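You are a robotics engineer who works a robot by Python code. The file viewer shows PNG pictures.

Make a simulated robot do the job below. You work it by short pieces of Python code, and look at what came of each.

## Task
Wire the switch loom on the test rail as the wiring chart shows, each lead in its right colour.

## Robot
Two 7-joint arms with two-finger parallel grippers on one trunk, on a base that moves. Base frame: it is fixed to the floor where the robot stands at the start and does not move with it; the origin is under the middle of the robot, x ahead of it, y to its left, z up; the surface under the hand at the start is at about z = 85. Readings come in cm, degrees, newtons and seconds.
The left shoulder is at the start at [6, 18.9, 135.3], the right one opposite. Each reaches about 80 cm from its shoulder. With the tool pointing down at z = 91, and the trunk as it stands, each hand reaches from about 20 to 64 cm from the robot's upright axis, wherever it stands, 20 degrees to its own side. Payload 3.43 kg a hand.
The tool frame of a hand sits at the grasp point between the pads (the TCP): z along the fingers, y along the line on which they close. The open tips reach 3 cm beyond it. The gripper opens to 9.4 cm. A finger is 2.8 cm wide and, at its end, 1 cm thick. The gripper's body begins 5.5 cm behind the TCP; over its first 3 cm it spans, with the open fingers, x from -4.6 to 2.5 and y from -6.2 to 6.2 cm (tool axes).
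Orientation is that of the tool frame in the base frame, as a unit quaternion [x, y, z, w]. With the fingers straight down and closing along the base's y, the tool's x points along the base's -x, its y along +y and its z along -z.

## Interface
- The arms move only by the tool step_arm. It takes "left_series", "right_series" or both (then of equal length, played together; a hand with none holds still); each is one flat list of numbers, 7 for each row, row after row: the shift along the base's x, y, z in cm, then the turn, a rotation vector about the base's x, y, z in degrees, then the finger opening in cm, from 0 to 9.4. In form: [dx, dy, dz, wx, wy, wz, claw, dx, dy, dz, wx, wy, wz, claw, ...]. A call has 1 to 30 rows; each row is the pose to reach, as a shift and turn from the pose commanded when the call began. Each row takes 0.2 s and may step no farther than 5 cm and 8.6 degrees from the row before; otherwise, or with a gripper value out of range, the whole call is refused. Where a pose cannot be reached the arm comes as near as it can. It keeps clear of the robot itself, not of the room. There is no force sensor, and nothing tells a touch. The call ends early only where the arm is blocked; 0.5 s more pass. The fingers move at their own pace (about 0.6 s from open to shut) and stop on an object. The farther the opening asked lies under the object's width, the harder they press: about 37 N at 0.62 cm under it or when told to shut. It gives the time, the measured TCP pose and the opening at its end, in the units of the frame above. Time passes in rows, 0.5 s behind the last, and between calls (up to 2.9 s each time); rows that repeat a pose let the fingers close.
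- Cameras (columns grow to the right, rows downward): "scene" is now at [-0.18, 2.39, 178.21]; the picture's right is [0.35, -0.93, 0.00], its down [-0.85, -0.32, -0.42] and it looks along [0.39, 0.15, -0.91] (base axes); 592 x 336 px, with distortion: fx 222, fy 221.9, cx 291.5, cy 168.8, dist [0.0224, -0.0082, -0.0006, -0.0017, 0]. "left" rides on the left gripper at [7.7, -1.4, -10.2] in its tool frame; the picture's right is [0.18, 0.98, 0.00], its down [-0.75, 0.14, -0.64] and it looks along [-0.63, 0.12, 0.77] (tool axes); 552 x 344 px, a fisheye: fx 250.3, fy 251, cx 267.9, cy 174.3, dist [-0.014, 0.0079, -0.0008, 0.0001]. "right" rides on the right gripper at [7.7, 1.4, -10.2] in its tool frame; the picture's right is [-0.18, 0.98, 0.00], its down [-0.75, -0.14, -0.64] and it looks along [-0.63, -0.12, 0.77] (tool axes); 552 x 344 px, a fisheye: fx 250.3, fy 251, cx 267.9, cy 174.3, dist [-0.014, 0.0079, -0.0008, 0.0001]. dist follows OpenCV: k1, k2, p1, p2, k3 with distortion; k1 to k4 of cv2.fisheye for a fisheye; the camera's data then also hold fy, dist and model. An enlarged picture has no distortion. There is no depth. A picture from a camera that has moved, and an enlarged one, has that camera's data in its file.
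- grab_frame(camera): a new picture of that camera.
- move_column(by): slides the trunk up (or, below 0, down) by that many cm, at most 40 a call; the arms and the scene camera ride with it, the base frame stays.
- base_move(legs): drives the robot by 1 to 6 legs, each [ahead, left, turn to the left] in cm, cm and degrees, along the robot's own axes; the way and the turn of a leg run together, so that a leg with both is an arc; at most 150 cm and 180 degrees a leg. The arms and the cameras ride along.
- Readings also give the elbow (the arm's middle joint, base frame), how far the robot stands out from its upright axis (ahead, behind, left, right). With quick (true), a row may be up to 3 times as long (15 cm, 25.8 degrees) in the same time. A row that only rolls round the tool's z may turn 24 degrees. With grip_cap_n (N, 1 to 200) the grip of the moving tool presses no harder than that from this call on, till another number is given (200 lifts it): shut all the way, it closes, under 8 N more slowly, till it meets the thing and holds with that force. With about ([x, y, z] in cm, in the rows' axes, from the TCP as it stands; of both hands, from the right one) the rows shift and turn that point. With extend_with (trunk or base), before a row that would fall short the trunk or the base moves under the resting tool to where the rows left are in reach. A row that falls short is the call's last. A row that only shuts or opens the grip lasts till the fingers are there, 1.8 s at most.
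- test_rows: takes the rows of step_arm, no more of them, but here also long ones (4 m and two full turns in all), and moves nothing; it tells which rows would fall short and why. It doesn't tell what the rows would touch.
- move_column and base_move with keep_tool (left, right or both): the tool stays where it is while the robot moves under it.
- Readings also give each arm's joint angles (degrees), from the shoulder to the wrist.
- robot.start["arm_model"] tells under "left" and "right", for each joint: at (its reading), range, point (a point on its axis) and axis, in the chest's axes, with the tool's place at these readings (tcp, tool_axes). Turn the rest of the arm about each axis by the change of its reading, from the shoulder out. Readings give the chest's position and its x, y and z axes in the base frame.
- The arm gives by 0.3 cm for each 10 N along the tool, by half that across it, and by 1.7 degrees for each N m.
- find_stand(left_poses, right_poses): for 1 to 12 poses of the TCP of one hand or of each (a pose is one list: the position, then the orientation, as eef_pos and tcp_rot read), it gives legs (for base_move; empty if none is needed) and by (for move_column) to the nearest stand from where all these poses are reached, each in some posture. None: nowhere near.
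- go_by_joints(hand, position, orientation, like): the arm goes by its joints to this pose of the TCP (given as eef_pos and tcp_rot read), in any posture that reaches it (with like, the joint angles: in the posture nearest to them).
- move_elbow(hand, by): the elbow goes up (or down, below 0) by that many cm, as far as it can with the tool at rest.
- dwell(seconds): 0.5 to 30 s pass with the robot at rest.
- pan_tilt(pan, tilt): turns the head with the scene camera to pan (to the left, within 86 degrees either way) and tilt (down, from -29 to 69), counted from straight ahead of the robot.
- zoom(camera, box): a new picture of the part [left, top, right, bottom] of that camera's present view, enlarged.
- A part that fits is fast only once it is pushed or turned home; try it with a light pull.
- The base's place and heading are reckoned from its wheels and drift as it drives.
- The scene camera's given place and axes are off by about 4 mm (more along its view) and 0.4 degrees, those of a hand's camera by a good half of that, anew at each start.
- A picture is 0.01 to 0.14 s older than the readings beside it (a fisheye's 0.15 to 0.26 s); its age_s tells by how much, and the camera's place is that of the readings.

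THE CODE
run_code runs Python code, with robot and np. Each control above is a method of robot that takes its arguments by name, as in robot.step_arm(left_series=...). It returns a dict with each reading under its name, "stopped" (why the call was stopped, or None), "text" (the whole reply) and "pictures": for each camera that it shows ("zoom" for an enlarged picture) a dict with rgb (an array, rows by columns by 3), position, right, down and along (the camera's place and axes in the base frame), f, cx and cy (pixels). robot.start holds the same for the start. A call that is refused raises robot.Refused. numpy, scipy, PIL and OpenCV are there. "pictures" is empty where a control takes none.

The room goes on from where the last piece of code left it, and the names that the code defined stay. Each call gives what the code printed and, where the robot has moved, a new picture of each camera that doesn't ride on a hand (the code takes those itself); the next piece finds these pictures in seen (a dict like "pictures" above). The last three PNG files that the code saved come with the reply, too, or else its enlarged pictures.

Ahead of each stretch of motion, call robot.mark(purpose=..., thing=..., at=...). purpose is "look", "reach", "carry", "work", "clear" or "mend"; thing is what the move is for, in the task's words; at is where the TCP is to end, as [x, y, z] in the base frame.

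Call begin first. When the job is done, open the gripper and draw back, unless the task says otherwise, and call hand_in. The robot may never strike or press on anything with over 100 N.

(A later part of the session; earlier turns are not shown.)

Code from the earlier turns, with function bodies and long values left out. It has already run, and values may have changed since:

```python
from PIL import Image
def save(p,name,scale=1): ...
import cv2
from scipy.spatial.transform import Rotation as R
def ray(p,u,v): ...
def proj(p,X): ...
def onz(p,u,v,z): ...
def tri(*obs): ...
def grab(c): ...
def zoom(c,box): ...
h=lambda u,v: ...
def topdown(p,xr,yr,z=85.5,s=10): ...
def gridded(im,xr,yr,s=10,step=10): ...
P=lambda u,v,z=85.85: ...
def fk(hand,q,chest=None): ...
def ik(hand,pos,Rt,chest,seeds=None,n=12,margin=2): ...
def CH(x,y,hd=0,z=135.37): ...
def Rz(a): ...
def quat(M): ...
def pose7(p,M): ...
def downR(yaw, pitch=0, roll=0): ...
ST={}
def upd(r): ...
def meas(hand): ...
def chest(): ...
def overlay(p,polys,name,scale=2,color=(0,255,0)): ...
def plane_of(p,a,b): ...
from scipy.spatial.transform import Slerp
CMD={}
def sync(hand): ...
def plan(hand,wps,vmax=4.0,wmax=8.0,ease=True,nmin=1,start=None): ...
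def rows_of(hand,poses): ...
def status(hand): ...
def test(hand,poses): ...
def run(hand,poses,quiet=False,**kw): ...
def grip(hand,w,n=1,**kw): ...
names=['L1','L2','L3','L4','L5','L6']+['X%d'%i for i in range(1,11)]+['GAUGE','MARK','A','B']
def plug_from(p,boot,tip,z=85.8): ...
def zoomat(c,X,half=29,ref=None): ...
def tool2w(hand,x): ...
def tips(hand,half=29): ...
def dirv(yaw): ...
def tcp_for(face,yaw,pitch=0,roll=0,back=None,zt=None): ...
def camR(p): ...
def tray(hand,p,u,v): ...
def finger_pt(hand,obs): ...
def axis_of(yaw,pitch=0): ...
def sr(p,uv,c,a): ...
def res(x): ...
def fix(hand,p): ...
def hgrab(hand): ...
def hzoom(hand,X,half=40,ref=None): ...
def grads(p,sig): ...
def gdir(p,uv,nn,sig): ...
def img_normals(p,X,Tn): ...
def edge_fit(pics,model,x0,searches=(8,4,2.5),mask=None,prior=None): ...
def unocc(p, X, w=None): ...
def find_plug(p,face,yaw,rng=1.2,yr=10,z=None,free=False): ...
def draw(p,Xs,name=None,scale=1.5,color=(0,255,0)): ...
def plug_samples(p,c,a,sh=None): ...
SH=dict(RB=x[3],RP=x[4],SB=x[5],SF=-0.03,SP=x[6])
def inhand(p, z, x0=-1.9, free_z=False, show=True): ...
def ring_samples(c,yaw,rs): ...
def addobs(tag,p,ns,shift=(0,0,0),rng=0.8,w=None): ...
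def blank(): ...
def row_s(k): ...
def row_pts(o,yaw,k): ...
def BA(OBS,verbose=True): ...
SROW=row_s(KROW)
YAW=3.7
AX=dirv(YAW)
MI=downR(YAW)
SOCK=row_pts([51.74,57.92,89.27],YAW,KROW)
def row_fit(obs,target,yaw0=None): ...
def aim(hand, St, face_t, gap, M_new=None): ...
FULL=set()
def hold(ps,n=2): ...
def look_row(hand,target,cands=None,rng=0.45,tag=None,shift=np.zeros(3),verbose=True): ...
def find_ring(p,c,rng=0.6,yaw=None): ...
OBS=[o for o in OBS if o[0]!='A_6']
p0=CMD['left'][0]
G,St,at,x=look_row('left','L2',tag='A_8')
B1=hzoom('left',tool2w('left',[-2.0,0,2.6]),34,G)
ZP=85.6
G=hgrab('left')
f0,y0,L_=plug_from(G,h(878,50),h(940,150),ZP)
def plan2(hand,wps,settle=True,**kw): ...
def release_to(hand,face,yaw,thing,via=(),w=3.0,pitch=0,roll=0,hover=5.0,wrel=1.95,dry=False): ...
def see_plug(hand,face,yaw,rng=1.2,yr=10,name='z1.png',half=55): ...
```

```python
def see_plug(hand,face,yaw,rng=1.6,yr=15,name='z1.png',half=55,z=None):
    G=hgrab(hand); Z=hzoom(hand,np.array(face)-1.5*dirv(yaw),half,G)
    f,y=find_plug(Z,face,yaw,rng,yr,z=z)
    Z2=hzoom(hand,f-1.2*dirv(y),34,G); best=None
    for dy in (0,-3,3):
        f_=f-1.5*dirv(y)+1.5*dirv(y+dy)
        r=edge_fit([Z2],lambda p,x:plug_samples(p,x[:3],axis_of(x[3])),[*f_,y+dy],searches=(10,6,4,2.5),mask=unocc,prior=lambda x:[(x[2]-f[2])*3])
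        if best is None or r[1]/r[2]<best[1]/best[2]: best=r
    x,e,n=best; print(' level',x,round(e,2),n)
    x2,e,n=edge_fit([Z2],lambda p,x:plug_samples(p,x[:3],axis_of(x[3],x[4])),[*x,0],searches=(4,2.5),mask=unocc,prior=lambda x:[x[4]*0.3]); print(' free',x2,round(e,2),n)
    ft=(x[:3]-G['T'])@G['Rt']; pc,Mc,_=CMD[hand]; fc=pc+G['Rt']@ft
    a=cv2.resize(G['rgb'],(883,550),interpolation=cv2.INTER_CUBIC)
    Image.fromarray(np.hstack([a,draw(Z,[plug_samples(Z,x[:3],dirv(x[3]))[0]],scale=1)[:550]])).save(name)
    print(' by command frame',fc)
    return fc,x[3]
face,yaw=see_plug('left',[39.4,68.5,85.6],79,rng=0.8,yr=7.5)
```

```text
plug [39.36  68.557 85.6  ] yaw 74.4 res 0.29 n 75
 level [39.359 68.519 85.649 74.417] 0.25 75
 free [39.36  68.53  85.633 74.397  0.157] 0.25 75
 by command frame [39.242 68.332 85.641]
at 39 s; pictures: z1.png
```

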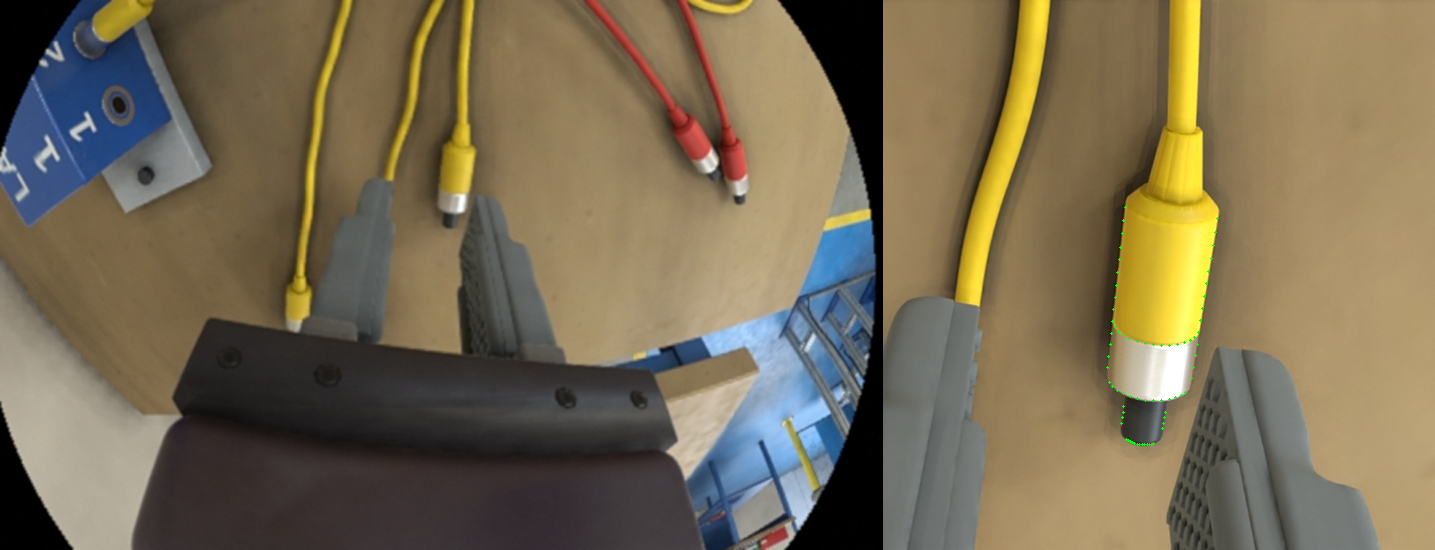

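```python
HELD={}
def grasp(hand,face,yaw,w=2.6,pitch=0,roll=0,back=None,zt=None,zfix=None):
    face=np.array([face[0],face[1],(face[2]+2*ZP)/3 if zfix is None else zfix])
    p,M=tcp_for(face,yaw,pitch,roll,back,zt)
    ps=plan2(hand,[(p-2.2*M[:,2],M,w),(p,M,w)],vmax=2.2)
    if not run(hand,ps,quiet=True): return False
    A1=hzoom(hand,face-1.2*dirv(yaw),40); A1['w']=ST[hand+'_gripper_width']
    f,y=find_plug(A1,face,yaw,rng=0.5,yr=5)
    x,e,n=edge_fit([A1],lambda p,x:plug_samples(p,x[:3],axis_of(x[3])),[*f,y],searches=(8,5,3,2.5),mask=unocc,prior=lambda x:[(x[2]-f[2])*2])
    ft=(x[:3]-A1['T'])@A1['Rt']; at=A1['Rt'].T@dirv(x[3]); zc=ft[2]-at[2]*ft[0]/at[0]
    print(' before closing: face in tool',ft,'axis',at,'z at grip %.3f res %.2f n %d'%(zc,e,n))
    i1=draw(A1,[plug_samples(A1,x[:3],dirv(x[3]))[0]],scale=1)
    if abs(ft[1])>0.55 or n<25 or e>0.6:
        Image.fromarray(i1).save('z1.png'); print('NOT CLOSING'); return False
    grip(hand,0.0,grip_cap_n=40)
    HELD[hand]=dict(z=zc,pitch=pitch,x=ft[0]/np.cos(np.radians(pitch)),img=i1)
    return 1.25<ST[hand+'_gripper_width']<1.5
def inhand(p,z,x0=-1.9,pitch0=0,show=True,pw=0.3):
    def pose(x):
        a=np.array([-np.cos(np.radians(x[4])),np.sin(np.radians(x[3])),-np.sin(np.radians(x[4]))]); a/=np.linalg.norm(a)
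        c=np.array([0,x[1],x[2]])+a*(-x[0]); return c,a
    def model(p,x):
        c,a=pose(x); return plug_samples(p,p['T']+p['Rt']@c,p['Rt']@a)
    best=(-1,)
    for xx in np.arange(x0-0.4,x0+0.4,0.03):
        for yy in (-0.06,-0.03,0,0.03,0.06):
            X,Tn=model(p,[xx,yy,z,0,pitch0]); uv,nn=img_normals(p,X,Tn); ok=unocc(p,X)
            sc=np.sqrt(gdir(p,uv[None],nn[None],2.0))[0][ok].mean()
            if sc>best[0]: best=(sc,[xx,yy,z,0,pitch0])
    x,e,n=edge_fit([p],model,best[1],searches=(6,4,2.5),mask=unocc,prior=lambda x:[(x[2]-z)*300,x[1]*10,x[3]*1.0,(x[4]-pitch0)*pw])
    c,a=pose(x); tip=c+1.2*a
    if show: print(' in hand: face x %.3f y %.3f z %.3f yaw %.2f pitch %.2f'%tuple(x),'tip',tip,'res %.2f n %d'%(e,n))
    return c,a,model(p,x)[0]
def plug_occ(p,X,skip=None):
    ok=np.ones(len(X),bool); t=np.linspace(0.6,0.985,60)[None,:,None]; Q=p['position']+(X[:,None]-p['position'])*t
    for n in FULL:
        if n==skip or np.linalg.norm(SOCK[n]-X.mean(0))>12: continue
        D=Q-SOCK[n]; s=D@AX; r=np.linalg.norm(D-s[...,None]*AX,axis=-1)
        ok&=~(((s<0)&(s>-3.5)&(r<0.9))|((s<=-3.5)&(s>-6)&(r<0.5))).any(1)
    return ok
def find_seated(p,n,shift,rng=0.45):
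    c=SOCK[n]+shift+0.03*AX; e=dirv(YAW+90); up=np.array([0,0,1.])
    def smp(p,c,k=1):
        X,Tn=plug_samples(p,c,AX,{kk:v*k for kk,v in SH.items()}); s=(X-c)@AX; m=s<-0.12
        Xr,Tr=ring_samples(c-0.03*AX,YAW,[0.95*k]); v=p['position']-c; v-=(v@AX)*AX; v/=np.linalg.norm(v)
        return np.r_[X[m],Xr],np.r_[Tn[m],Tr],np.r_[np.ones(m.sum(),bool),((Xr-c)@v>0.3)]
    X,Tn,m0=smp(p,c); ok=unocc(p,X)&plug_occ(p,X,n)&m0
    if ok.sum()<28: return None
    _,nn=img_normals(p,X,Tn); pxcm=p['f']/np.linalg.norm(c-p['position'])
    gs=np.arange(-rng,rng+.01,0.04); off=(gs[:,None,None]*e+1.5*gs[None,:,None]*up).reshape(-1,3)
    uv=proj(p,(X[None]+off[:,None]).reshape(-1,3)).reshape(len(off),len(X),2)
    sc=np.sqrt(gdir(p,uv,nn[None],max(1.0,round(0.025*pxcm,1))))[:,ok].sum(1); c1=c+off[sc.argmax()]; S_=max(1.5,0.05*pxcm)
    x,er,k=edge_fit([p],lambda p,x:smp(p,c1+x[0]*e+x[1]*up,x[2])[:2],[0,0,1],searches=(S_,S_*.7,S_*.6),mask=lambda p,X:ok,prior=lambda x:[(x[2]-1)*20])
    return c1+x[0]*e+x[1]*up-0.03*AX,er,k
def look_row(hand,target,rng=0.45,tag=None,shift=np.zeros(3),verbose=True,seated=True):
    G=hgrab(hand); obs=[]
    for n in sorted(names,key=lambda n:abs(SROW[n]-SROW[target])):
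        if len(obs)>=7 or abs(SROW[n]-SROW[target])>27: break
        X,_=ring_samples(SOCK[n]+shift,YAW,[1.05]); uv=proj(G,X)
        if uv[:,0].min()<14 or uv[:,0].max()>538 or uv[:,1].min()<6 or np.hypot(uv[:,0]-268,uv[:,1]-174).max()>272: continue
        if n in FULL:
            if not seated or unocc(G,X).mean()<0.7 or abs(SROW[n]-SROW[target])>19: continue
            Zk=hzoom(hand,SOCK[n]+shift-1.3*AX,36,G); r=find_seated(Zk,n,shift,rng)
            if r is None: continue
        else:
            if (unocc(G,X)&plug_occ(G,X)).mean()<0.8: continue
            Zk=hzoom(hand,SOCK[n]+shift,29,G); r=find_ring(Zk,SOCK[n]+shift,rng)
        c,er,k=r
        if k>=26 and er<0.8: obs.append((n,Zk,proj(Zk,c)))
        else: print(' skip',n,round(er,2),k)
    def rf(obs):
        o2=[]
        for o in obs: o2+=[o]*(1 if o[0] in FULL else 3)
        x,sd,e=row_fit(o2,target); ee={o[0]:k for o,k in zip(o2,e)}; return x,sd,np.array([ee[o[0]] for o in obs])
    x,sd,e=rf(obs)
    while e.max()>2.0 and len(obs)>3:
        print(' drop',obs[e.argmax()][0],e.max().round(1)); obs=[o for o,k in zip(obs,e) if k<e.max()]; x,sd,e=rf(obs)
    if tag: OBS.extend([(tag,)+o for o in obs if o[0] not in FULL])
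    St=(x[:3]-G['T'])@G['Rt']; at=G['Rt'].T@dirv(x[3])
    if verbose: print(' row',[o[0] for o in obs],'res',e.round(1),'S',x,'sd',sd[:3]); print(' socket in tool',St,'axis',at)
    return G,St,at,x
def carry(hand,n,thing,via=None,roll=0,lift=5.0,zt=99.5,gap=1.75):
    Hd=HELD[hand]; M=downR(YAW,Hd['pitch'],roll); S=SOCK[n]
    tgt=S-(gap-Hd['x'])*AX-Hd['z']*M[:,2]; p0,M0,_=CMD[hand]
    ab=tgt-4.0*M[:,2]-0.7*AX; up=p0+[0,0,lift]
    if via is None:
        m=(up+ab)/2-2.0*AX; m[2]=zt; via=[(m,Slerp([0,1],R.from_matrix([M0,M]))(0.55).as_matrix())]
    ps=plan2(hand,[(up,M0)]+via+[(ab,M),(tgt,M)],vmax=3.6,wmax=7.5)
    if 'every row' not in test(hand,ps): return False
    robot.mark(purpose='carry',thing=thing,at=[float(v) for v in tgt+gap*AX])
    return run(hand,ps)
def measure(hand,n,tag=None,name='z1.png',rng=0.45,shift=np.zeros(3)):
    G,St,at,x=look_row(hand,n,tag=tag,rng=rng,shift=shift); Hd=HELD[hand]
    B1=hzoom(hand,G['T']+G['Rt']@[-2.2,0,2.5],38,G); c,a,X=inhand(B1,Hd['z'],Hd['x'],Hd['pitch'])
    d=St-(c+1.2*a); al=d@at; print(' pin to hole: along %.3f, across'%al,d-al*at)
    Image.fromarray(np.hstack([cv2.resize(G['rgb'],(883,550),interpolation=cv2.INTER_CUBIC),draw(B1,[X[unocc(B1,X)],ring_samples(x[:3],YAW,[0.95,0.449])[0]],scale=1)[:550]])).save(name)
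    Hd.update(St=St,at=at,c=c,a=a,n=n)
ok=grasp('left',face,yaw)
if ok and carry('left','X1','yellow plug to X1'): measure('left','X1','A_9')
```

```text
plug [39.246 68.297 85.6  ] yaw 74.5 res 0.51 n 75
 before closing: face in tool [-1.761 -0.083  2.512] axis [-1.     0.006  0.   ] z at grip 2.511 res 0.26 n 75
left t 40.8 pos [38.71 66.61 88.12] err [-0.021  0.109  0.036] rot err [0.022 0.161 0.217] grip 1.4 q [45.2, 74.7, 35.4, 39.3, 0.0, 30.6, 29.3] chest [0.66, 15.09, 134.71]
every row is in reach
left t 45.1 pos [49.66 34.86 91.65] err [-0.061  0.119 -0.131] rot err [ 0.     0.    -0.031] grip 1.4 q [1.1, 60.7, 42.9, 51.4, 0.2, 24.9, 2.1] chest [0.73, 14.94, 134.68]
 row ['X3', 'X4', 'L5', 'X5', 'L4', 'X6', 'L3'] res [0.1 0.3 0.3 0.3 0.1 0.1 0.3] S [53.193 34.961 89.134  3.92  -0.006] sd [0.002 0.002 0.002]
 socket in tool [-3.476 -0.115  2.477] axis [-1.     0.005  0.001]
 in hand: face x -1.796 y -0.045 z 2.511 yaw 1.72 pitch -0.10 tip [-2.995  0.044  2.516] res 0.17 n 14
 pin to hole: along 0.480, across [-0.001 -0.162 -0.04 ]
at 45 s; pictures: scene, z1.png
```

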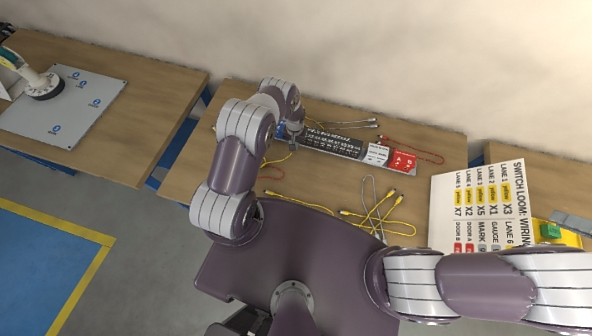

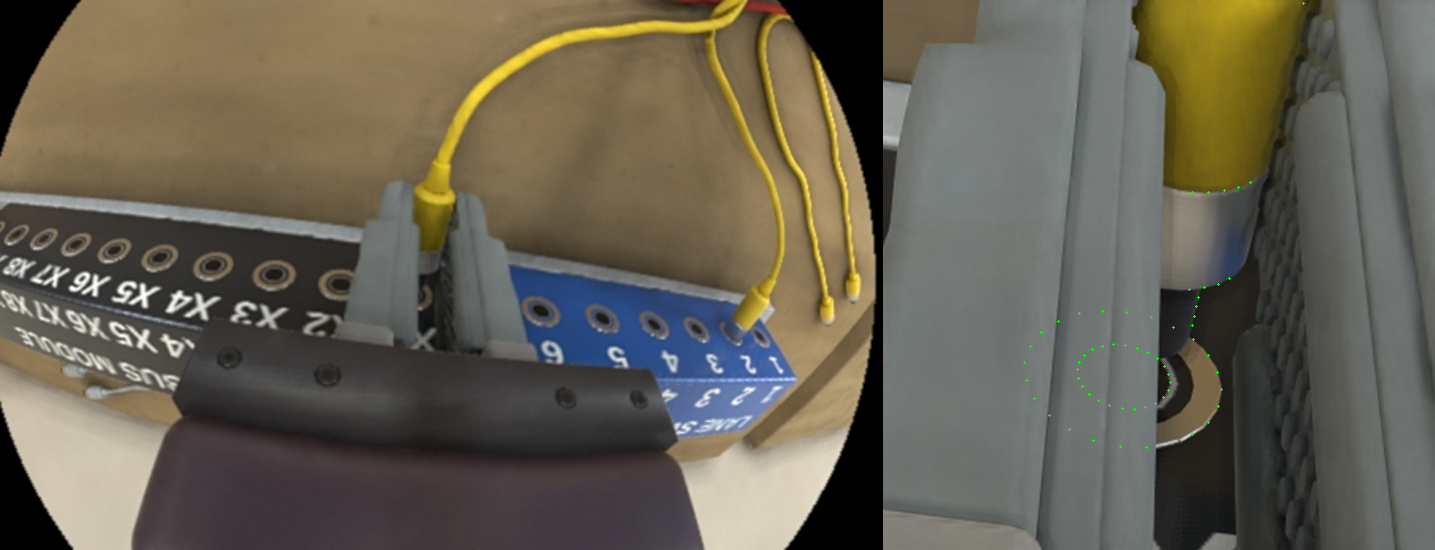

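```python
TIPY={'left':-0.012,'right':0.0}; DZ={'left':0.0,'right':0.0}
def gap_now(hand,n,name='z1.png',tag=None):
    Hd=HELD[hand]; G,St,at,x=look_row(hand,n,verbose=False,tag=tag,shift=Hd.get('shift',np.zeros(3)))
    d=St-Hd['c']; g_=d@at; print(' gap %.3f'%g_,'across',d-g_*at,'socket in tool',St)
    B1=hzoom(hand,G['T']+G['Rt']@[-1.8,0,2.5],38,G)
    Image.fromarray(np.hstack([cv2.resize(G['rgb'],(883,550),interpolation=cv2.INTER_CUBIC),draw(B1,[ring_samples(x[:3],YAW,[0.95])[0]],scale=1)[:550]])).save(name)
    return g_
def enter(hand,thing,trust=0.3):
    Hd=HELD[hand]; n=Hd['n']; p0,M,_=CMD[hand]; Mm=meas(hand)[1]
    tip=Hd['c']+1.2*Hd['a']; tip[1]=TIPY[hand]+trust*(tip[1]-TIPY[hand]); tip[2]+=DZ[hand]
    d=Hd['St']-tip; al=d@Hd['at']; lat=M@(d-al*Hd['at']); ax=M@Hd['at']; ax=(ax+AX)/np.linalg.norm(ax+AX)
    Hd['flush']=p0+lat+(al+1.2)*ax; Hd['ax']=ax; F=Hd['flush']
    robot.mark(purpose='work',thing=thing,at=[float(v) for v in F])
    print(' lateral',lat)
    run(hand,[(p0+lat+0.25*al*ax,M,0.0),(p0+lat+0.8*al*ax,M,0.0),(F-0.85*ax,M,0.0),(F-0.7*ax,M,0.0),(F-0.7*ax,M,0.0)],quiet=True)
    return gap_now(hand,n)
def push(hand,over=0.55,back=0.22):
    Hd=HELD[hand]; F=Hd['flush']; ax=Hd['ax']; p0,M,_=CMD[hand]; s0=(p0-F)@ax
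    ss=list(np.linspace(s0,over,4)[1:])+[over,over/2-0.1,-back,-back]
    run(hand,[(F+s*ax,M,0.0) for s in ss])
    g_=gap_now(hand,Hd['n'])
    if g_<0.12: FULL.add(Hd['n']); print(' SEATED',Hd['n'])
    return g_<0.12
def insert(hand,thing,**kw):
    g_=enter(hand,thing,**kw)
    if g_<1.06: return push(hand)
    print('NOT ENTERED'); return False
insert('left','yellow plug into X1')
```

```text
lateral [ 0.009 -0.122  0.04 ]
 gap 0.931 across [-0.    -0.017 -0.001] socket in tool [-2.727 -0.005  2.512]
left t 47.7 pos [51.28 34.7  91.89] err [ 0.094 -0.017  0.07 ] rot err [-0.225 -0.122 -0.149] grip 1.4 q [1.0, 63.4, 40.1, 48.7, 0.3, 27.6, 2.1] chest [0.86, 14.91, 134.66]
 gap 0.117 across [-0.    -0.015 -0.003] socket in tool [-1.913 -0.006  2.512]
 SEATED X1
at 48 s; pictures: scene, z1.png
```

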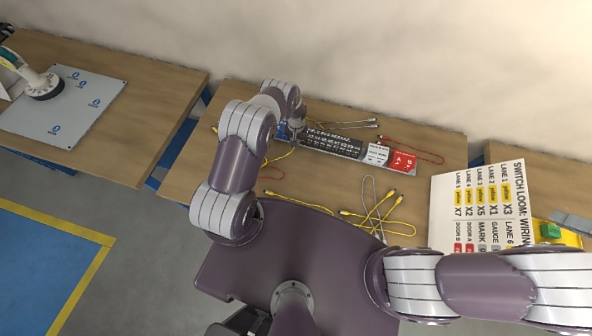

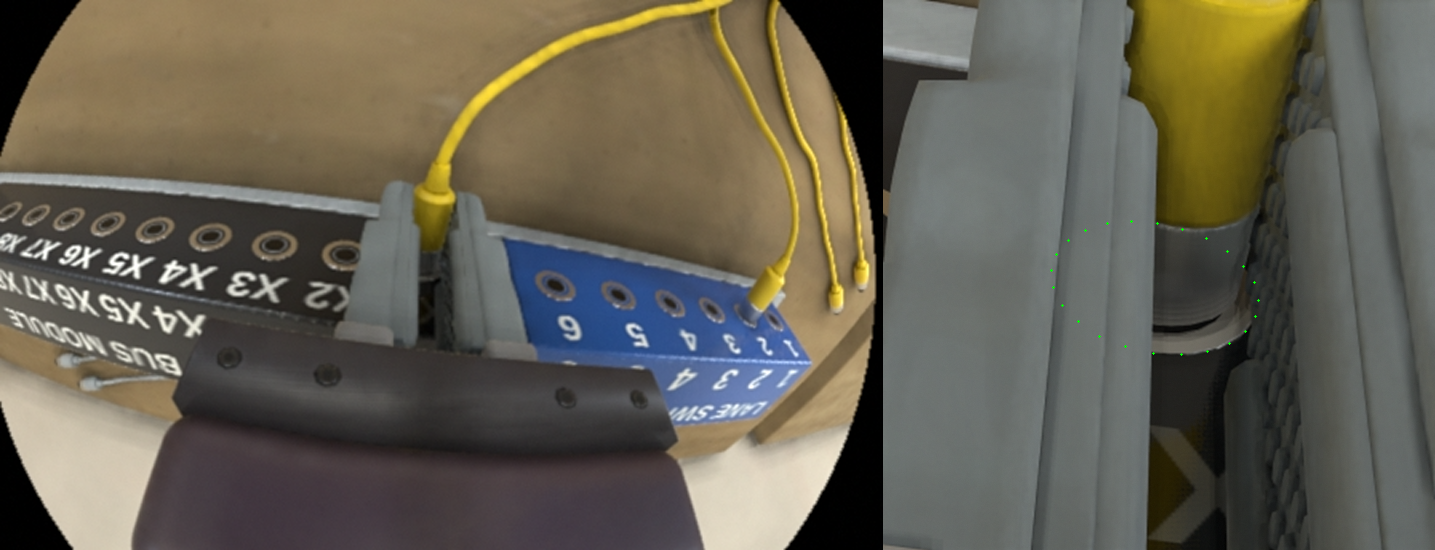

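```python
FULL.discard('X1')
Hd=HELD['left']; F=Hd['flush']; ax=Hd['ax']; M=CMD['left'][1]
run('left',[(F+s*ax,M,0.0) for s in (0.2,0.55,0.6,0.6)])
gap_now('left','X1')
B1=hzoom('left',tool2w('left',[-1.8,0,2.5]),34); inhand(B1,Hd['z'],Hd['x']); save(B1,'z2.png',1.3)
```

```text
left t 48.6 pos [51.34 34.88 91.91] err [-0.664  0.108  0.091] rot err [-0.019  0.573 -0.031] grip 1.4 q [1.0, 65.3, 38.4, 47.2, 0.2, 29.9, 2.2] chest [0.49, 14.84, 134.67]
 gap 0.009 across [-0.    -0.014  0.003] socket in tool [-1.805 -0.006  2.518]
 in hand: face x -1.797 y -0.036 z 2.511 yaw -0.18 pitch 0.81 tip [-2.996 -0.046  2.469] res 0.25 n 8
at 49 s; pictures: scene, z1.png, z2.png
```

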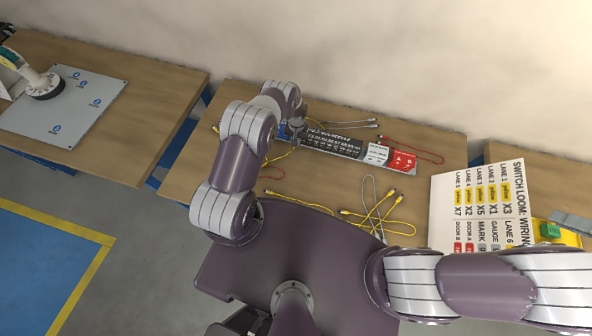

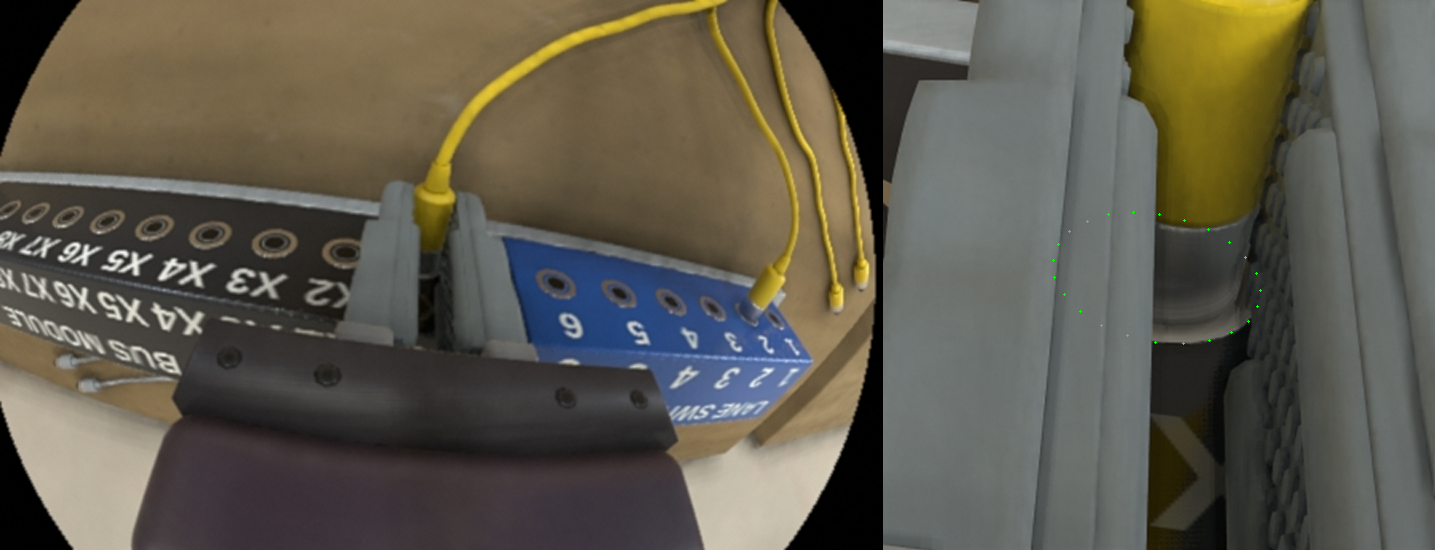

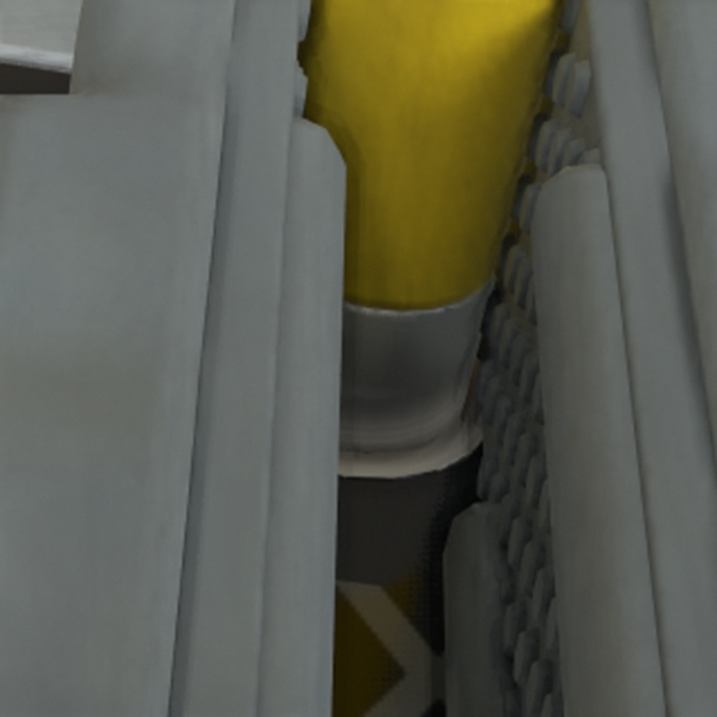

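```python
run('left',[(F+s*ax,M,0.0) for s in (0.2,-0.15,-0.22,-0.22)])
gap_now('left','X1')
```

```text
left t 49.5 pos [51.3  34.88 91.88] err [0.114 0.163 0.06 ] rot err [ 0.122 -0.225 -0.031] grip 1.4 q [1.0, 63.5, 39.9, 48.7, 0.2, 27.6, 2.2] chest [0.78, 14.91, 134.71]
 gap -0.009 across [-0.    -0.015  0.001] socket in tool [-1.787 -0.007  2.515]
at 50 s; pictures: scene, z1.png
```

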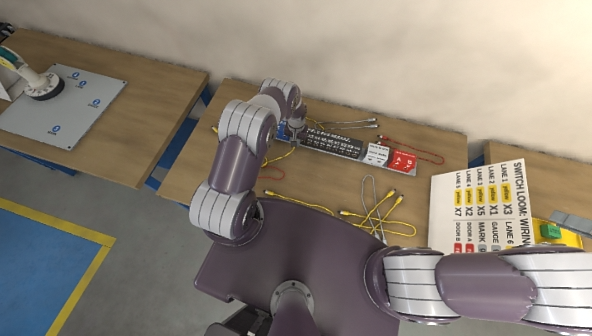

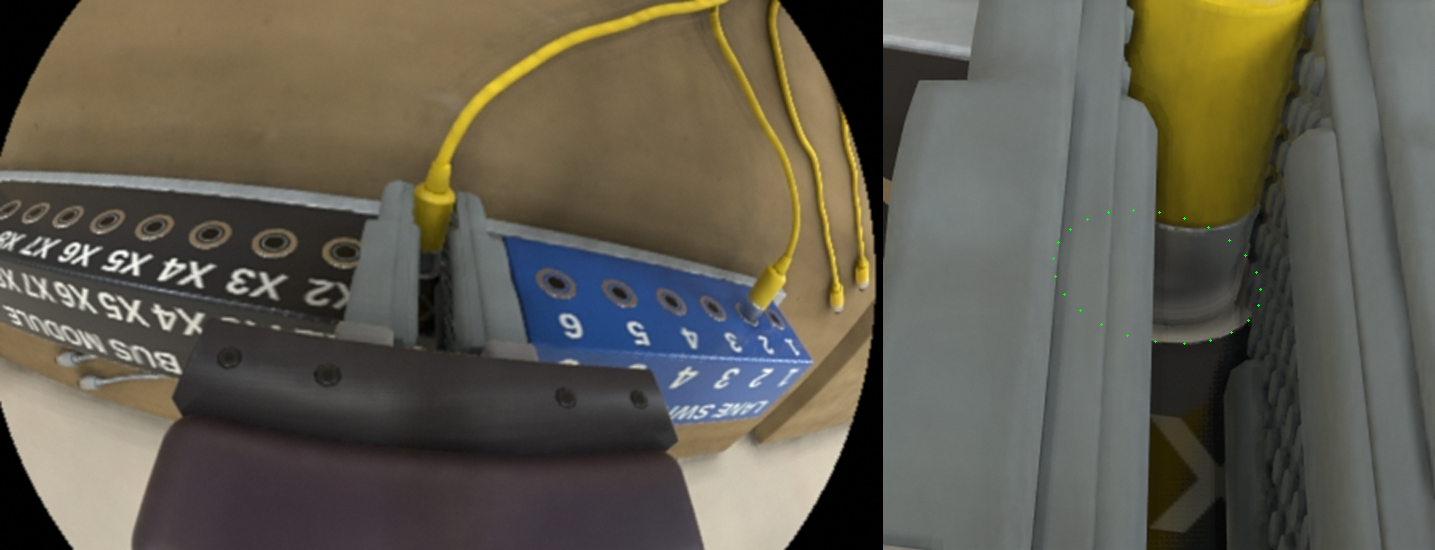

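```python
FULL.add('X1')
def push(hand,over=0.75,back=0.2):
    Hd=HELD[hand]; F=Hd['flush']; ax=Hd['ax']; p0,M,_=CMD[hand]; s0=(p0-F)@ax
    ss=list(np.linspace(s0,over,4)[1:])+[over,over,0.25,-back,-back]
    run(hand,[(F+s*ax,M,0.0) for s in ss])
    g_=gap_now(hand,Hd['n'])
    if g_<0.06: FULL.add(Hd['n']); print(' SEATED',Hd['n'])
    return g_<0.06
def overview(xr=(10,90),yr=(-45,88),s=10,name='z1.png',cam='scene',z=85.6):
    ref=grab(cam) if cam=='scene' else hgrab(cam)
    xs=np.linspace(*xr,3); ny=max(1,int(round((yr[1]-yr[0])/45))); ys=np.linspace(*yr,ny+1)
    out=topdown(ref,xr,yr,z,s); H,W=ref['rgb'].shape[:2]
    for i in range(2):
        for j in range(ny):
            C=np.array([[x,y,z] for x in np.linspace(*xs[i:i+2],3) for y in np.linspace(*ys[j:j+2],3)]); uv=proj(ref,C)
            b=[max(0,uv[:,0].min()-3),max(0,uv[:,1].min()-3),min(W,uv[:,0].max()+3),min(H,uv[:,1].max()+3)]
            if b[2]-b[0]<20 or b[3]-b[1]<20: continue
            Z=zoom(cam,b); Z=Z if cam=='scene' else fix(cam,Z)
            t=topdown(Z,xr,yr,z,s); r0,r1=int((xr[1]-xs[i+1])*s),int((xr[1]-xs[i])*s); c0,c1=int((yr[1]-ys[j+1])*s),int((yr[1]-ys[j])*s)
            m=t[r0:r1,c0:c1].sum(2)>0; out[r0:r1,c0:c1][m]=t[r0:r1,c0:c1][m]
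    Image.fromarray(gridded(out,xr,yr,s)).save(name)
    global OV; OV=(xr,yr,s,z)
def ovp(boot,tip):
    xr,yr,s,z=OV; P=lambda u,v:np.array([xr[1]-v/s,yr[1]-u/s,z]); a,b=P(*boot),P(*tip); d=(b-a)/np.linalg.norm(b-a)
    r=((a+b)/2+1.6*d,float(np.degrees(np.arctan2(d[1],d[0])))); print(r,'len',np.linalg.norm(b-a).round(1)); return r
overview()
Zr=zoom('right',[60,40,260,300]); save(Zr,'z2.png',1.6)
```

```text
at 50 s; pictures: z1.png, z2.png
```

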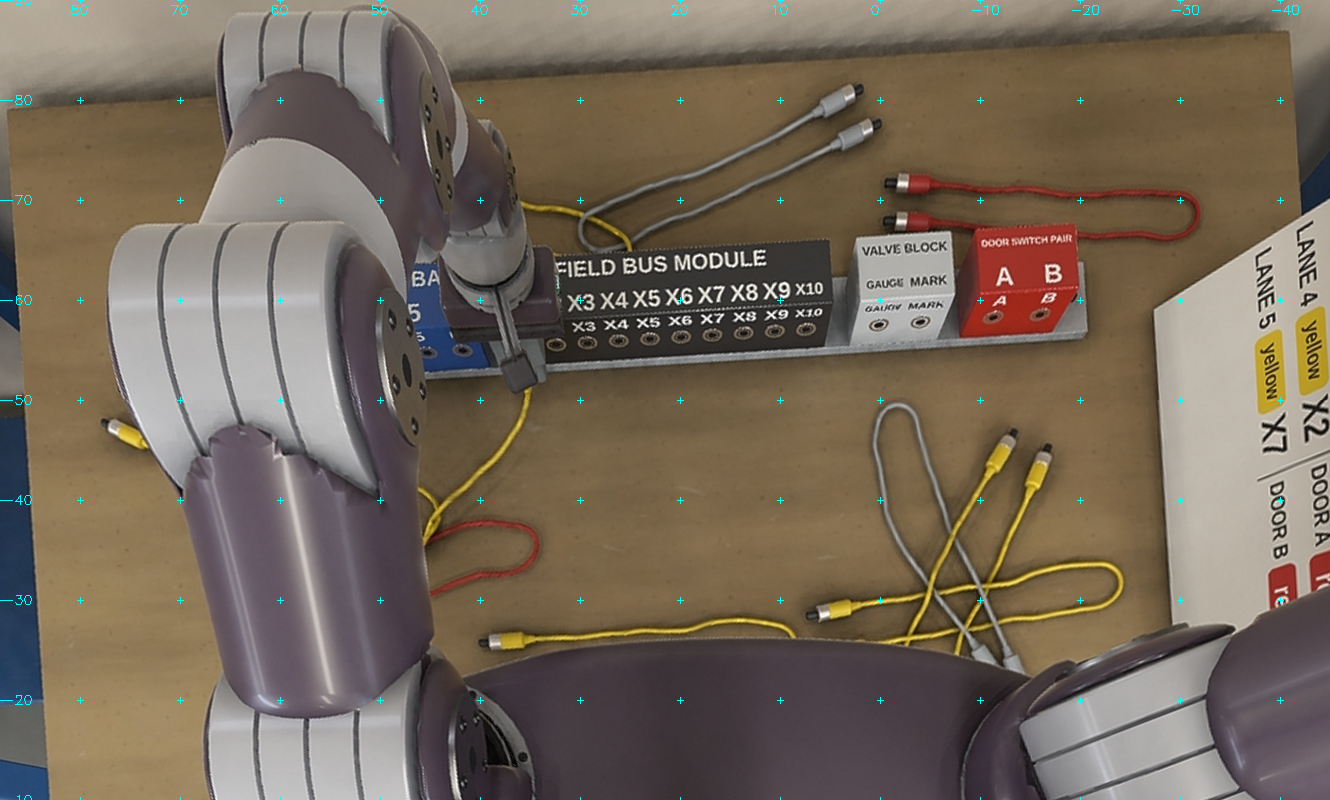

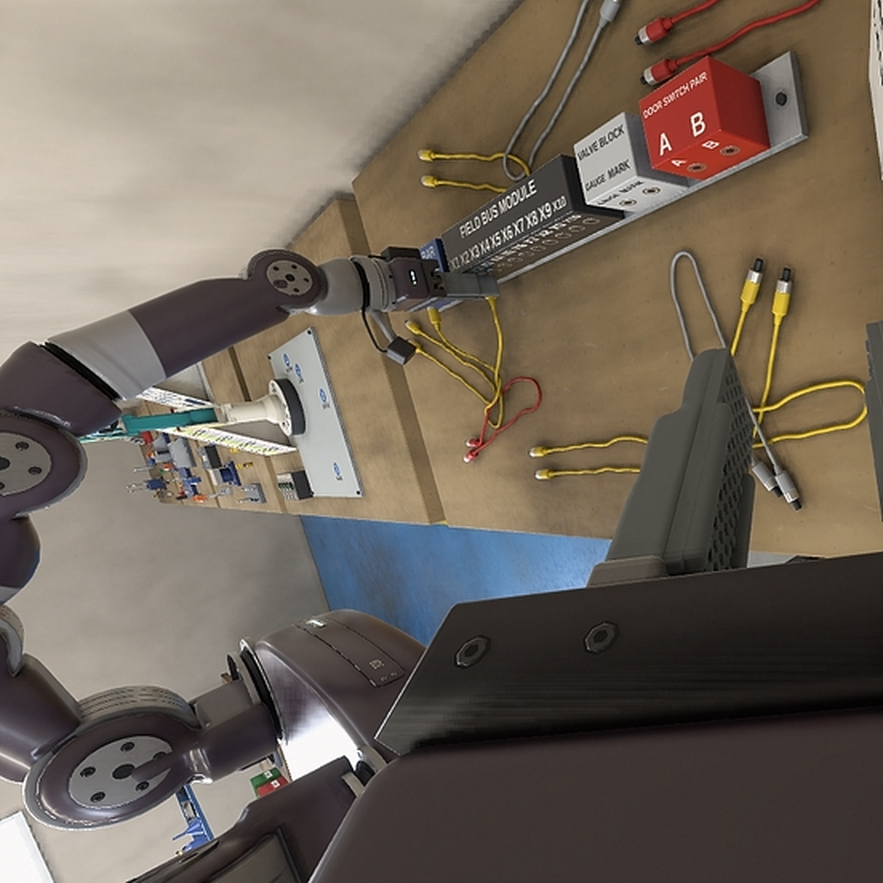

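```python
f0,y0=ovp((535,639),(479,643))
for ff in (f0,np.array([22.3,39.1,85.6])):
    p,M=tcp_for(ff,y0); test('left',plan('left',[(CMD['left'][0]+[0,0,5],None),(p+[0,0,6],M),(p,M)]))
if release_to('left',f0,y0,'yellow lead for X2'): face,yaw=see_plug('left',f0,y0)
```

```text
(array([25.786, 38.896, 85.6  ]), 94.08561677997486) len 5.6
every row is in reach
every row is in reach
every row is in reach
left t 53.7 pos [25.92 36.97 93.01] err [-0.001 -0.031 -0.06 ] rot err [ 0.234  0.252 -0.113] grip 2.98 q [8.9, 31.8, 73.9, 88.1, 0.4, -13.7, 84.5] chest [0.79, 14.94, 134.75]
plug [25.851 39.008 85.6  ] yaw 94.9 res 0.24 n 75
 level [25.849 39.026 85.563 94.884] 0.24 75
 free [25.847 39.031 85.557 94.887  0.055] 0.24 75
 by command frame [25.809 38.929 85.579]
at 54 s; pictures: scene, z1.png
```

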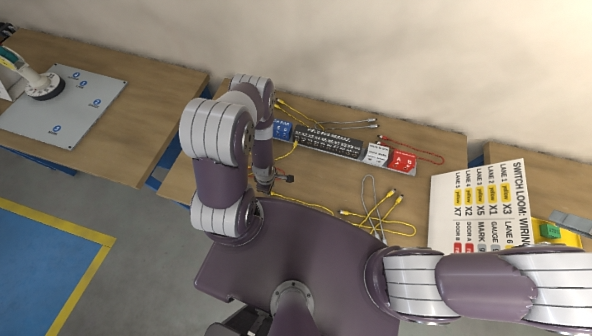

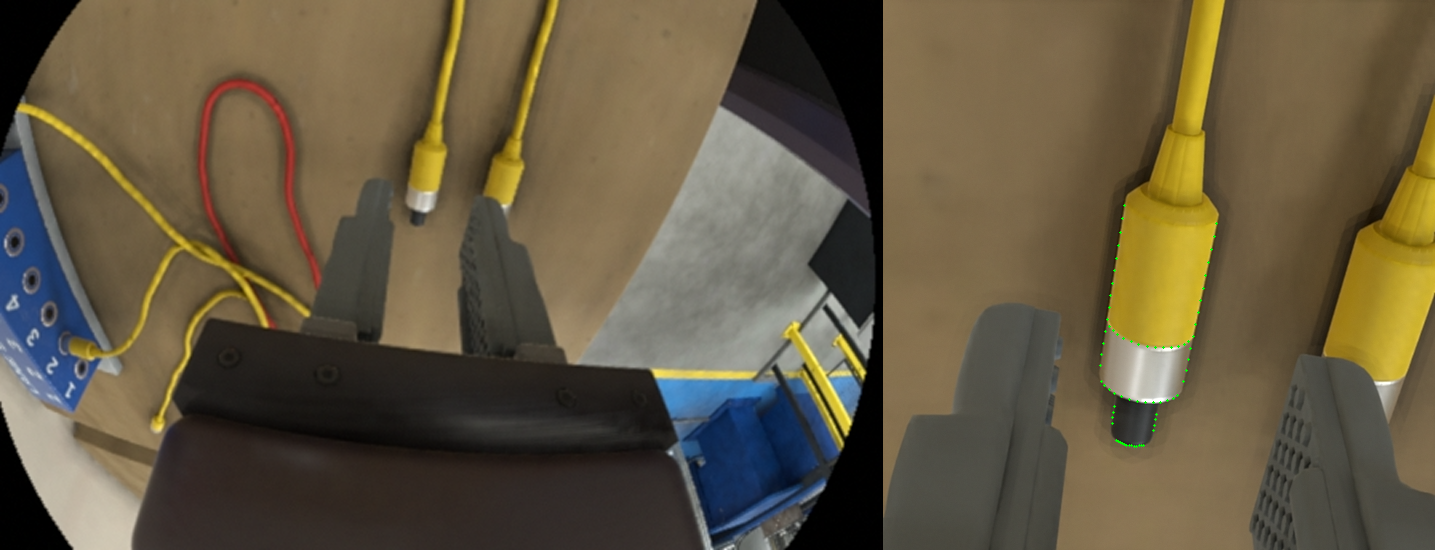

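```python
ok=grasp('left',face,yaw)
if ok and carry('left','X2','yellow plug to X2'): measure('left','X2','A_10')
```

```text
plug [25.911 39.13  85.6  ] yaw 94.7 res 0.24 n 72
 before closing: face in tool [-1.786 -0.089  2.457] axis [-1.    -0.004  0.005] z at grip 2.448 res 0.26 n 72
left t 56.0 pos [25.97 37.19 88.1 ] err [-0.001  0.154  0.037] rot err [ 0.162  0.007 -0.102] grip 1.39 q [9.4, 44.3, 74.0, 77.1, 0.5, -15.4, 84.8] chest [0.79, 14.95, 134.75]
every row is in reach
left t 59.7 pos [49.8  31.88 91.79] err [-0.09   0.134  0.072] rot err [ 0.004 -0.115  0.313] grip 1.38 q [-2.9, 63.9, 36.9, 55.6, 0.2, 23.3, 6.5] chest [0.7, 14.93, 135.22]
 row ['X4', 'L6', 'X5', 'X6', 'L5', 'X7', 'L4'] res [0.3 0.2 0.3 0.2 0.1 0.2 0.4] S [53.349 31.98  89.203  3.748 -0.213] sd [0.001 0.002 0.002]
 socket in tool [-3.503 -0.188  2.545] axis [-1.    -0.003  0.002]
 in hand: face x -1.813 y 0.003 z 2.448 yaw 0.65 pitch -0.24 tip [-3.013  0.037  2.461] res 0.22 n 12
 pin to hole: along 0.491, across [ 0.001 -0.224  0.083]
at 60 s; pictures: scene, z1.png
```

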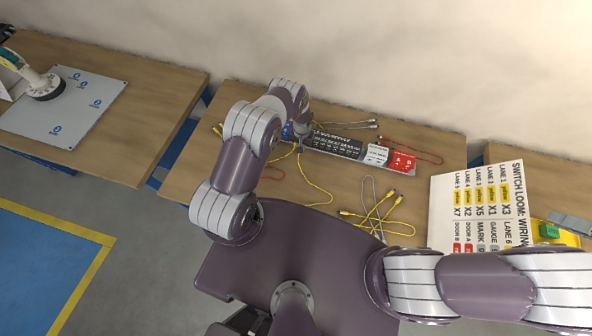

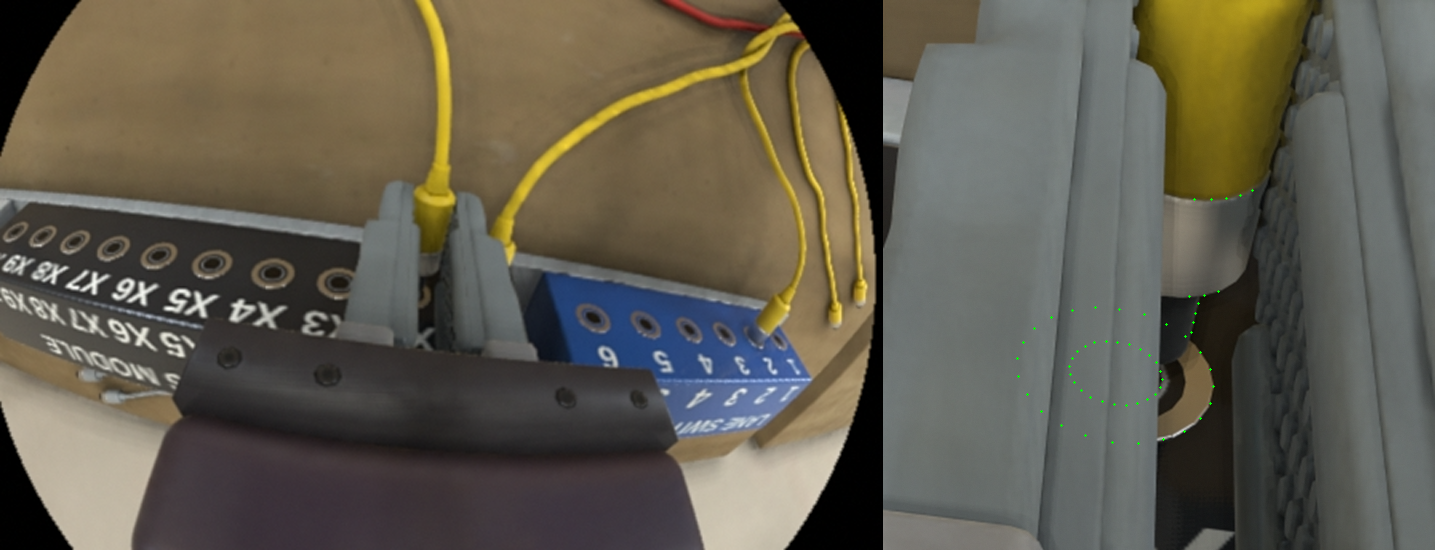

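```python
insert('left','yellow plug into X2')
Zr=fix('right',zoom('right',[130,150,210,230])); save(Zr,'z2.png',1.4)
```

```text
lateral [ 0.012 -0.189 -0.083]
 gap 0.926 across [ 0.    -0.025 -0.044] socket in tool [-2.739 -0.006  2.41 ]
left t 62.5 pos [51.6  31.73 91.73] err [0.211 0.079 0.096] rot err [ 0.129 -0.455  0.199] grip 1.38 q [-2.9, 66.9, 34.1, 52.3, 0.1, 26.1, 6.6] chest [0.94, 14.96, 135.21]
 gap -0.017 across [-0.    -0.028 -0.042] socket in tool [-1.796 -0.005  2.414]
 SEATED X2
at 63 s; pictures: scene, z1.png, z2.png
```

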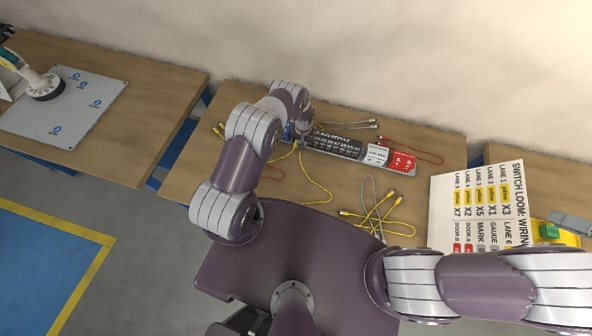

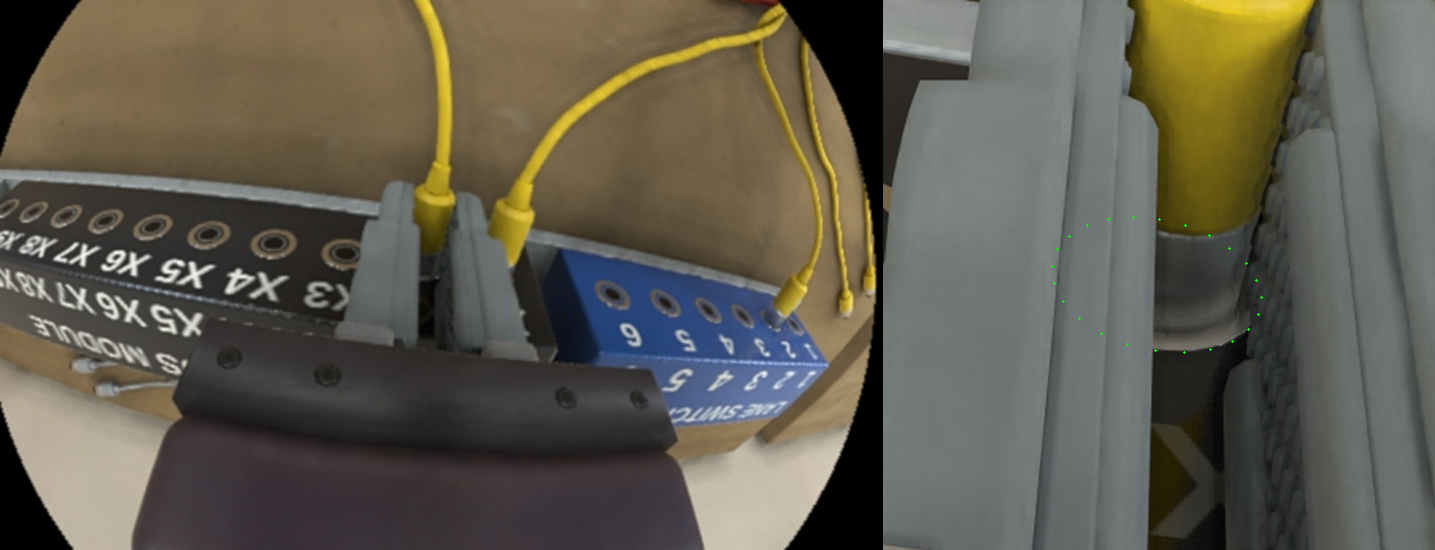

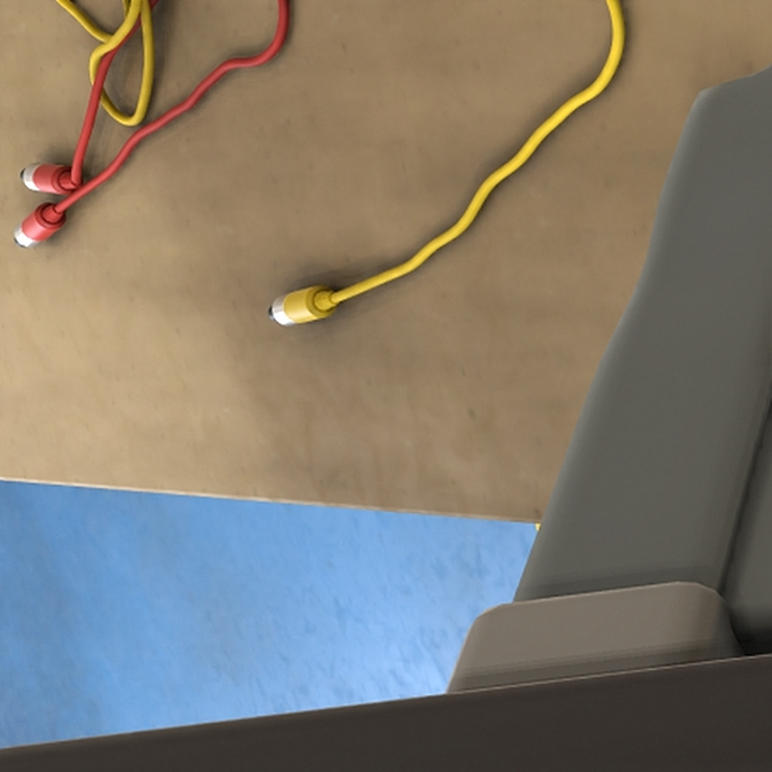

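```python
s=lambda u,v,k:((u+0.5)/k-0.5,(v+0.5)/k-0.5)
f0,y0,L_=plug_from(Zr,s(335,297,1.4),s(269,313,1.4),ZP); print(f0,y0,L_)
f0,y0=find_plug(Zr,f0,y0,rng=1.2,yr=10)
BIAS={'left':np.array([0,-0.13,0]),'right':np.zeros(3)}
def carry(hand,n,thing,via=None,roll=0,lift=5.0,zt=99.5,gap=1.75):
    Hd=HELD[hand]; M=downR(YAW,Hd['pitch'],roll); S=SOCK[n]
    tgt=S-(gap-Hd['x'])*AX-Hd['z']*M[:,2]+BIAS[hand]; p0,M0,_=CMD[hand]
    ab=tgt-4.0*M[:,2]-0.7*AX; up=p0+[0,0,lift]
    if via is None:
        m=(up+ab)/2-2.0*AX; m[2]=zt; via=[(m,Slerp([0,1],R.from_matrix([M0,M]))(0.55).as_matrix())]
    ps=plan2(hand,[(up,M0)]+via+[(ab,M),(tgt,M)],vmax=3.6,wmax=7.5)
    if 'every row' not in test(hand,ps): return False
    robot.mark(purpose='carry',thing=thing,at=[float(v) for v in tgt+gap*AX])
    return run(hand,ps)
if release_to('left',f0,y0,'yellow lead, other plug, for LANE 4'): face,yaw=see_plug('left',f0,y0)
```

```text
[20.943 40.464 85.6  ] 99.69827092626926 6.287586364516787
plug [20.969 39.801 85.6  ] yaw 100.8 res 0.50 n 72
every row is in reach
left t 66.6 pos [21.2  38.06 93.24] err [-0.127  0.125  0.17 ] rot err [ 0.234  0.104 -0.136] grip 2.97 q [15.3, 37.9, 70.4, 97.2, 0.4, -25.4, 84.8] chest [0.5, 14.93, 135.28]
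plug [20.67  38.885 85.6  ] yaw 105.3 res 0.23 n 75
 level [ 20.682  38.85   85.677 105.279] 0.24 75
 free [ 20.682  38.853  85.673 105.271   0.105] 0.26 75
 by command frame [20.652 38.687 85.575]
at 67 s; pictures: scene, z1.png
```

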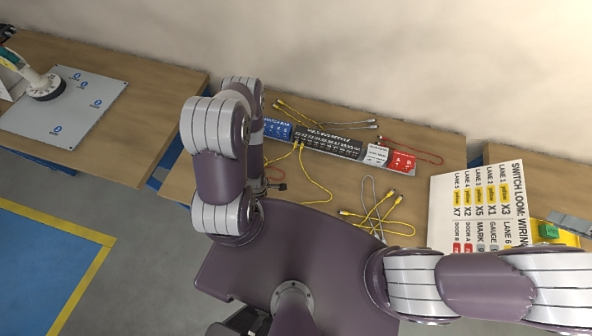

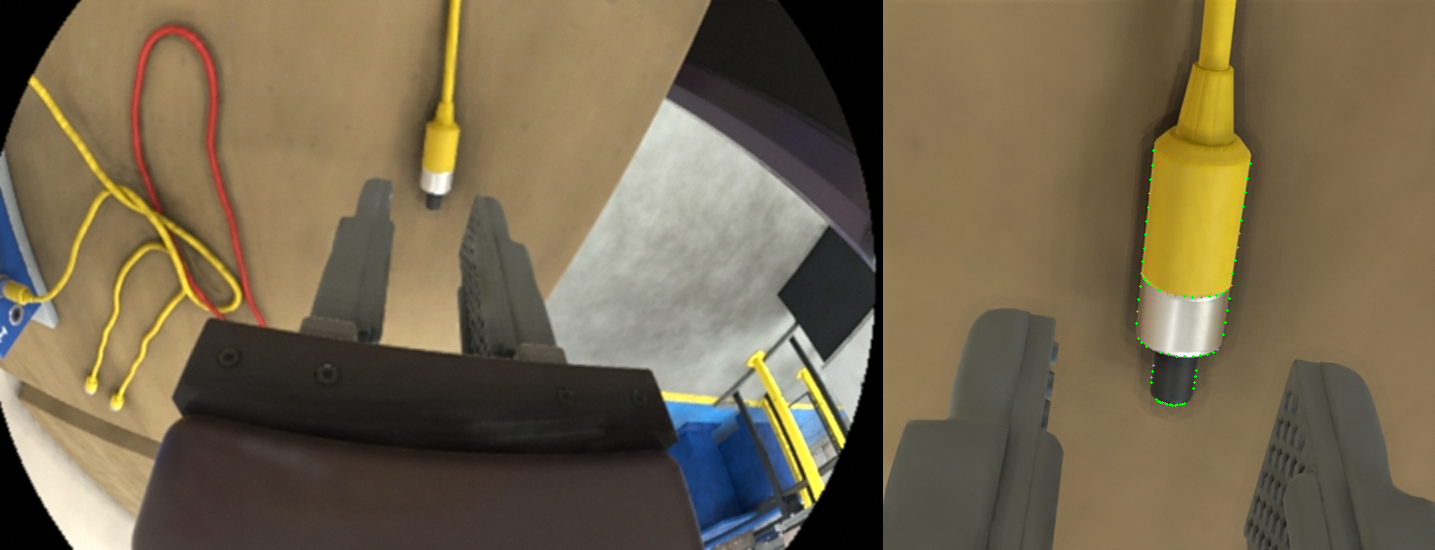

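```python
ok=grasp('left',face,yaw)
if ok and carry('left','L4','yellow plug to LANE 4'): measure('left','L4','A_11')
```

```text
plug [20.825 38.913 85.6  ] yaw 104.9 res 0.28 n 75
 before closing: face in tool [-1.885  0.115  2.553] axis [-1.     0.001  0.004] z at grip 2.545 res 0.24 n 75
left t 68.5 pos [21.25 36.9  88.15] err [0.097 0.046 0.088] rot err [ 0.273 -0.209 -0.004] grip 1.39 q [11.1, 50.2, 71.0, 85.4, 0.5, -26.8, 93.7] chest [0.52, 14.93, 135.28]
every row is in reach
left t 72.6 pos [48.76 47.5  91.63] err [-0.011  0.123 -0.185] rot err [-0.225 -0.122 -0.031] grip 1.39 q [17.8, 71.0, 23.1, 63.0, 0.7, 22.8, -14.8] chest [0.65, 15.02, 135.15]
 row ['L2', 'L6', 'L1', 'X1', 'X2', 'X3', 'X4'] res [1.5 0.3 0.1 1.5 0.9 0.4 0.2] S [52.393 47.632 89.277  3.635 -0.497] sd [0.002 0.002 0.002]
 socket in tool [-3.559 -0.102  2.485] axis [-1.    -0.002  0.002]
 in hand: face x -1.974 y -0.018 z 2.545 yaw 0.60 pitch 2.52 tip [-3.171  0.015  2.405] res 0.27 n 14
 pin to hole: along 0.389, across [ 0.    -0.117  0.079]
at 73 s; pictures: scene, z1.png
```

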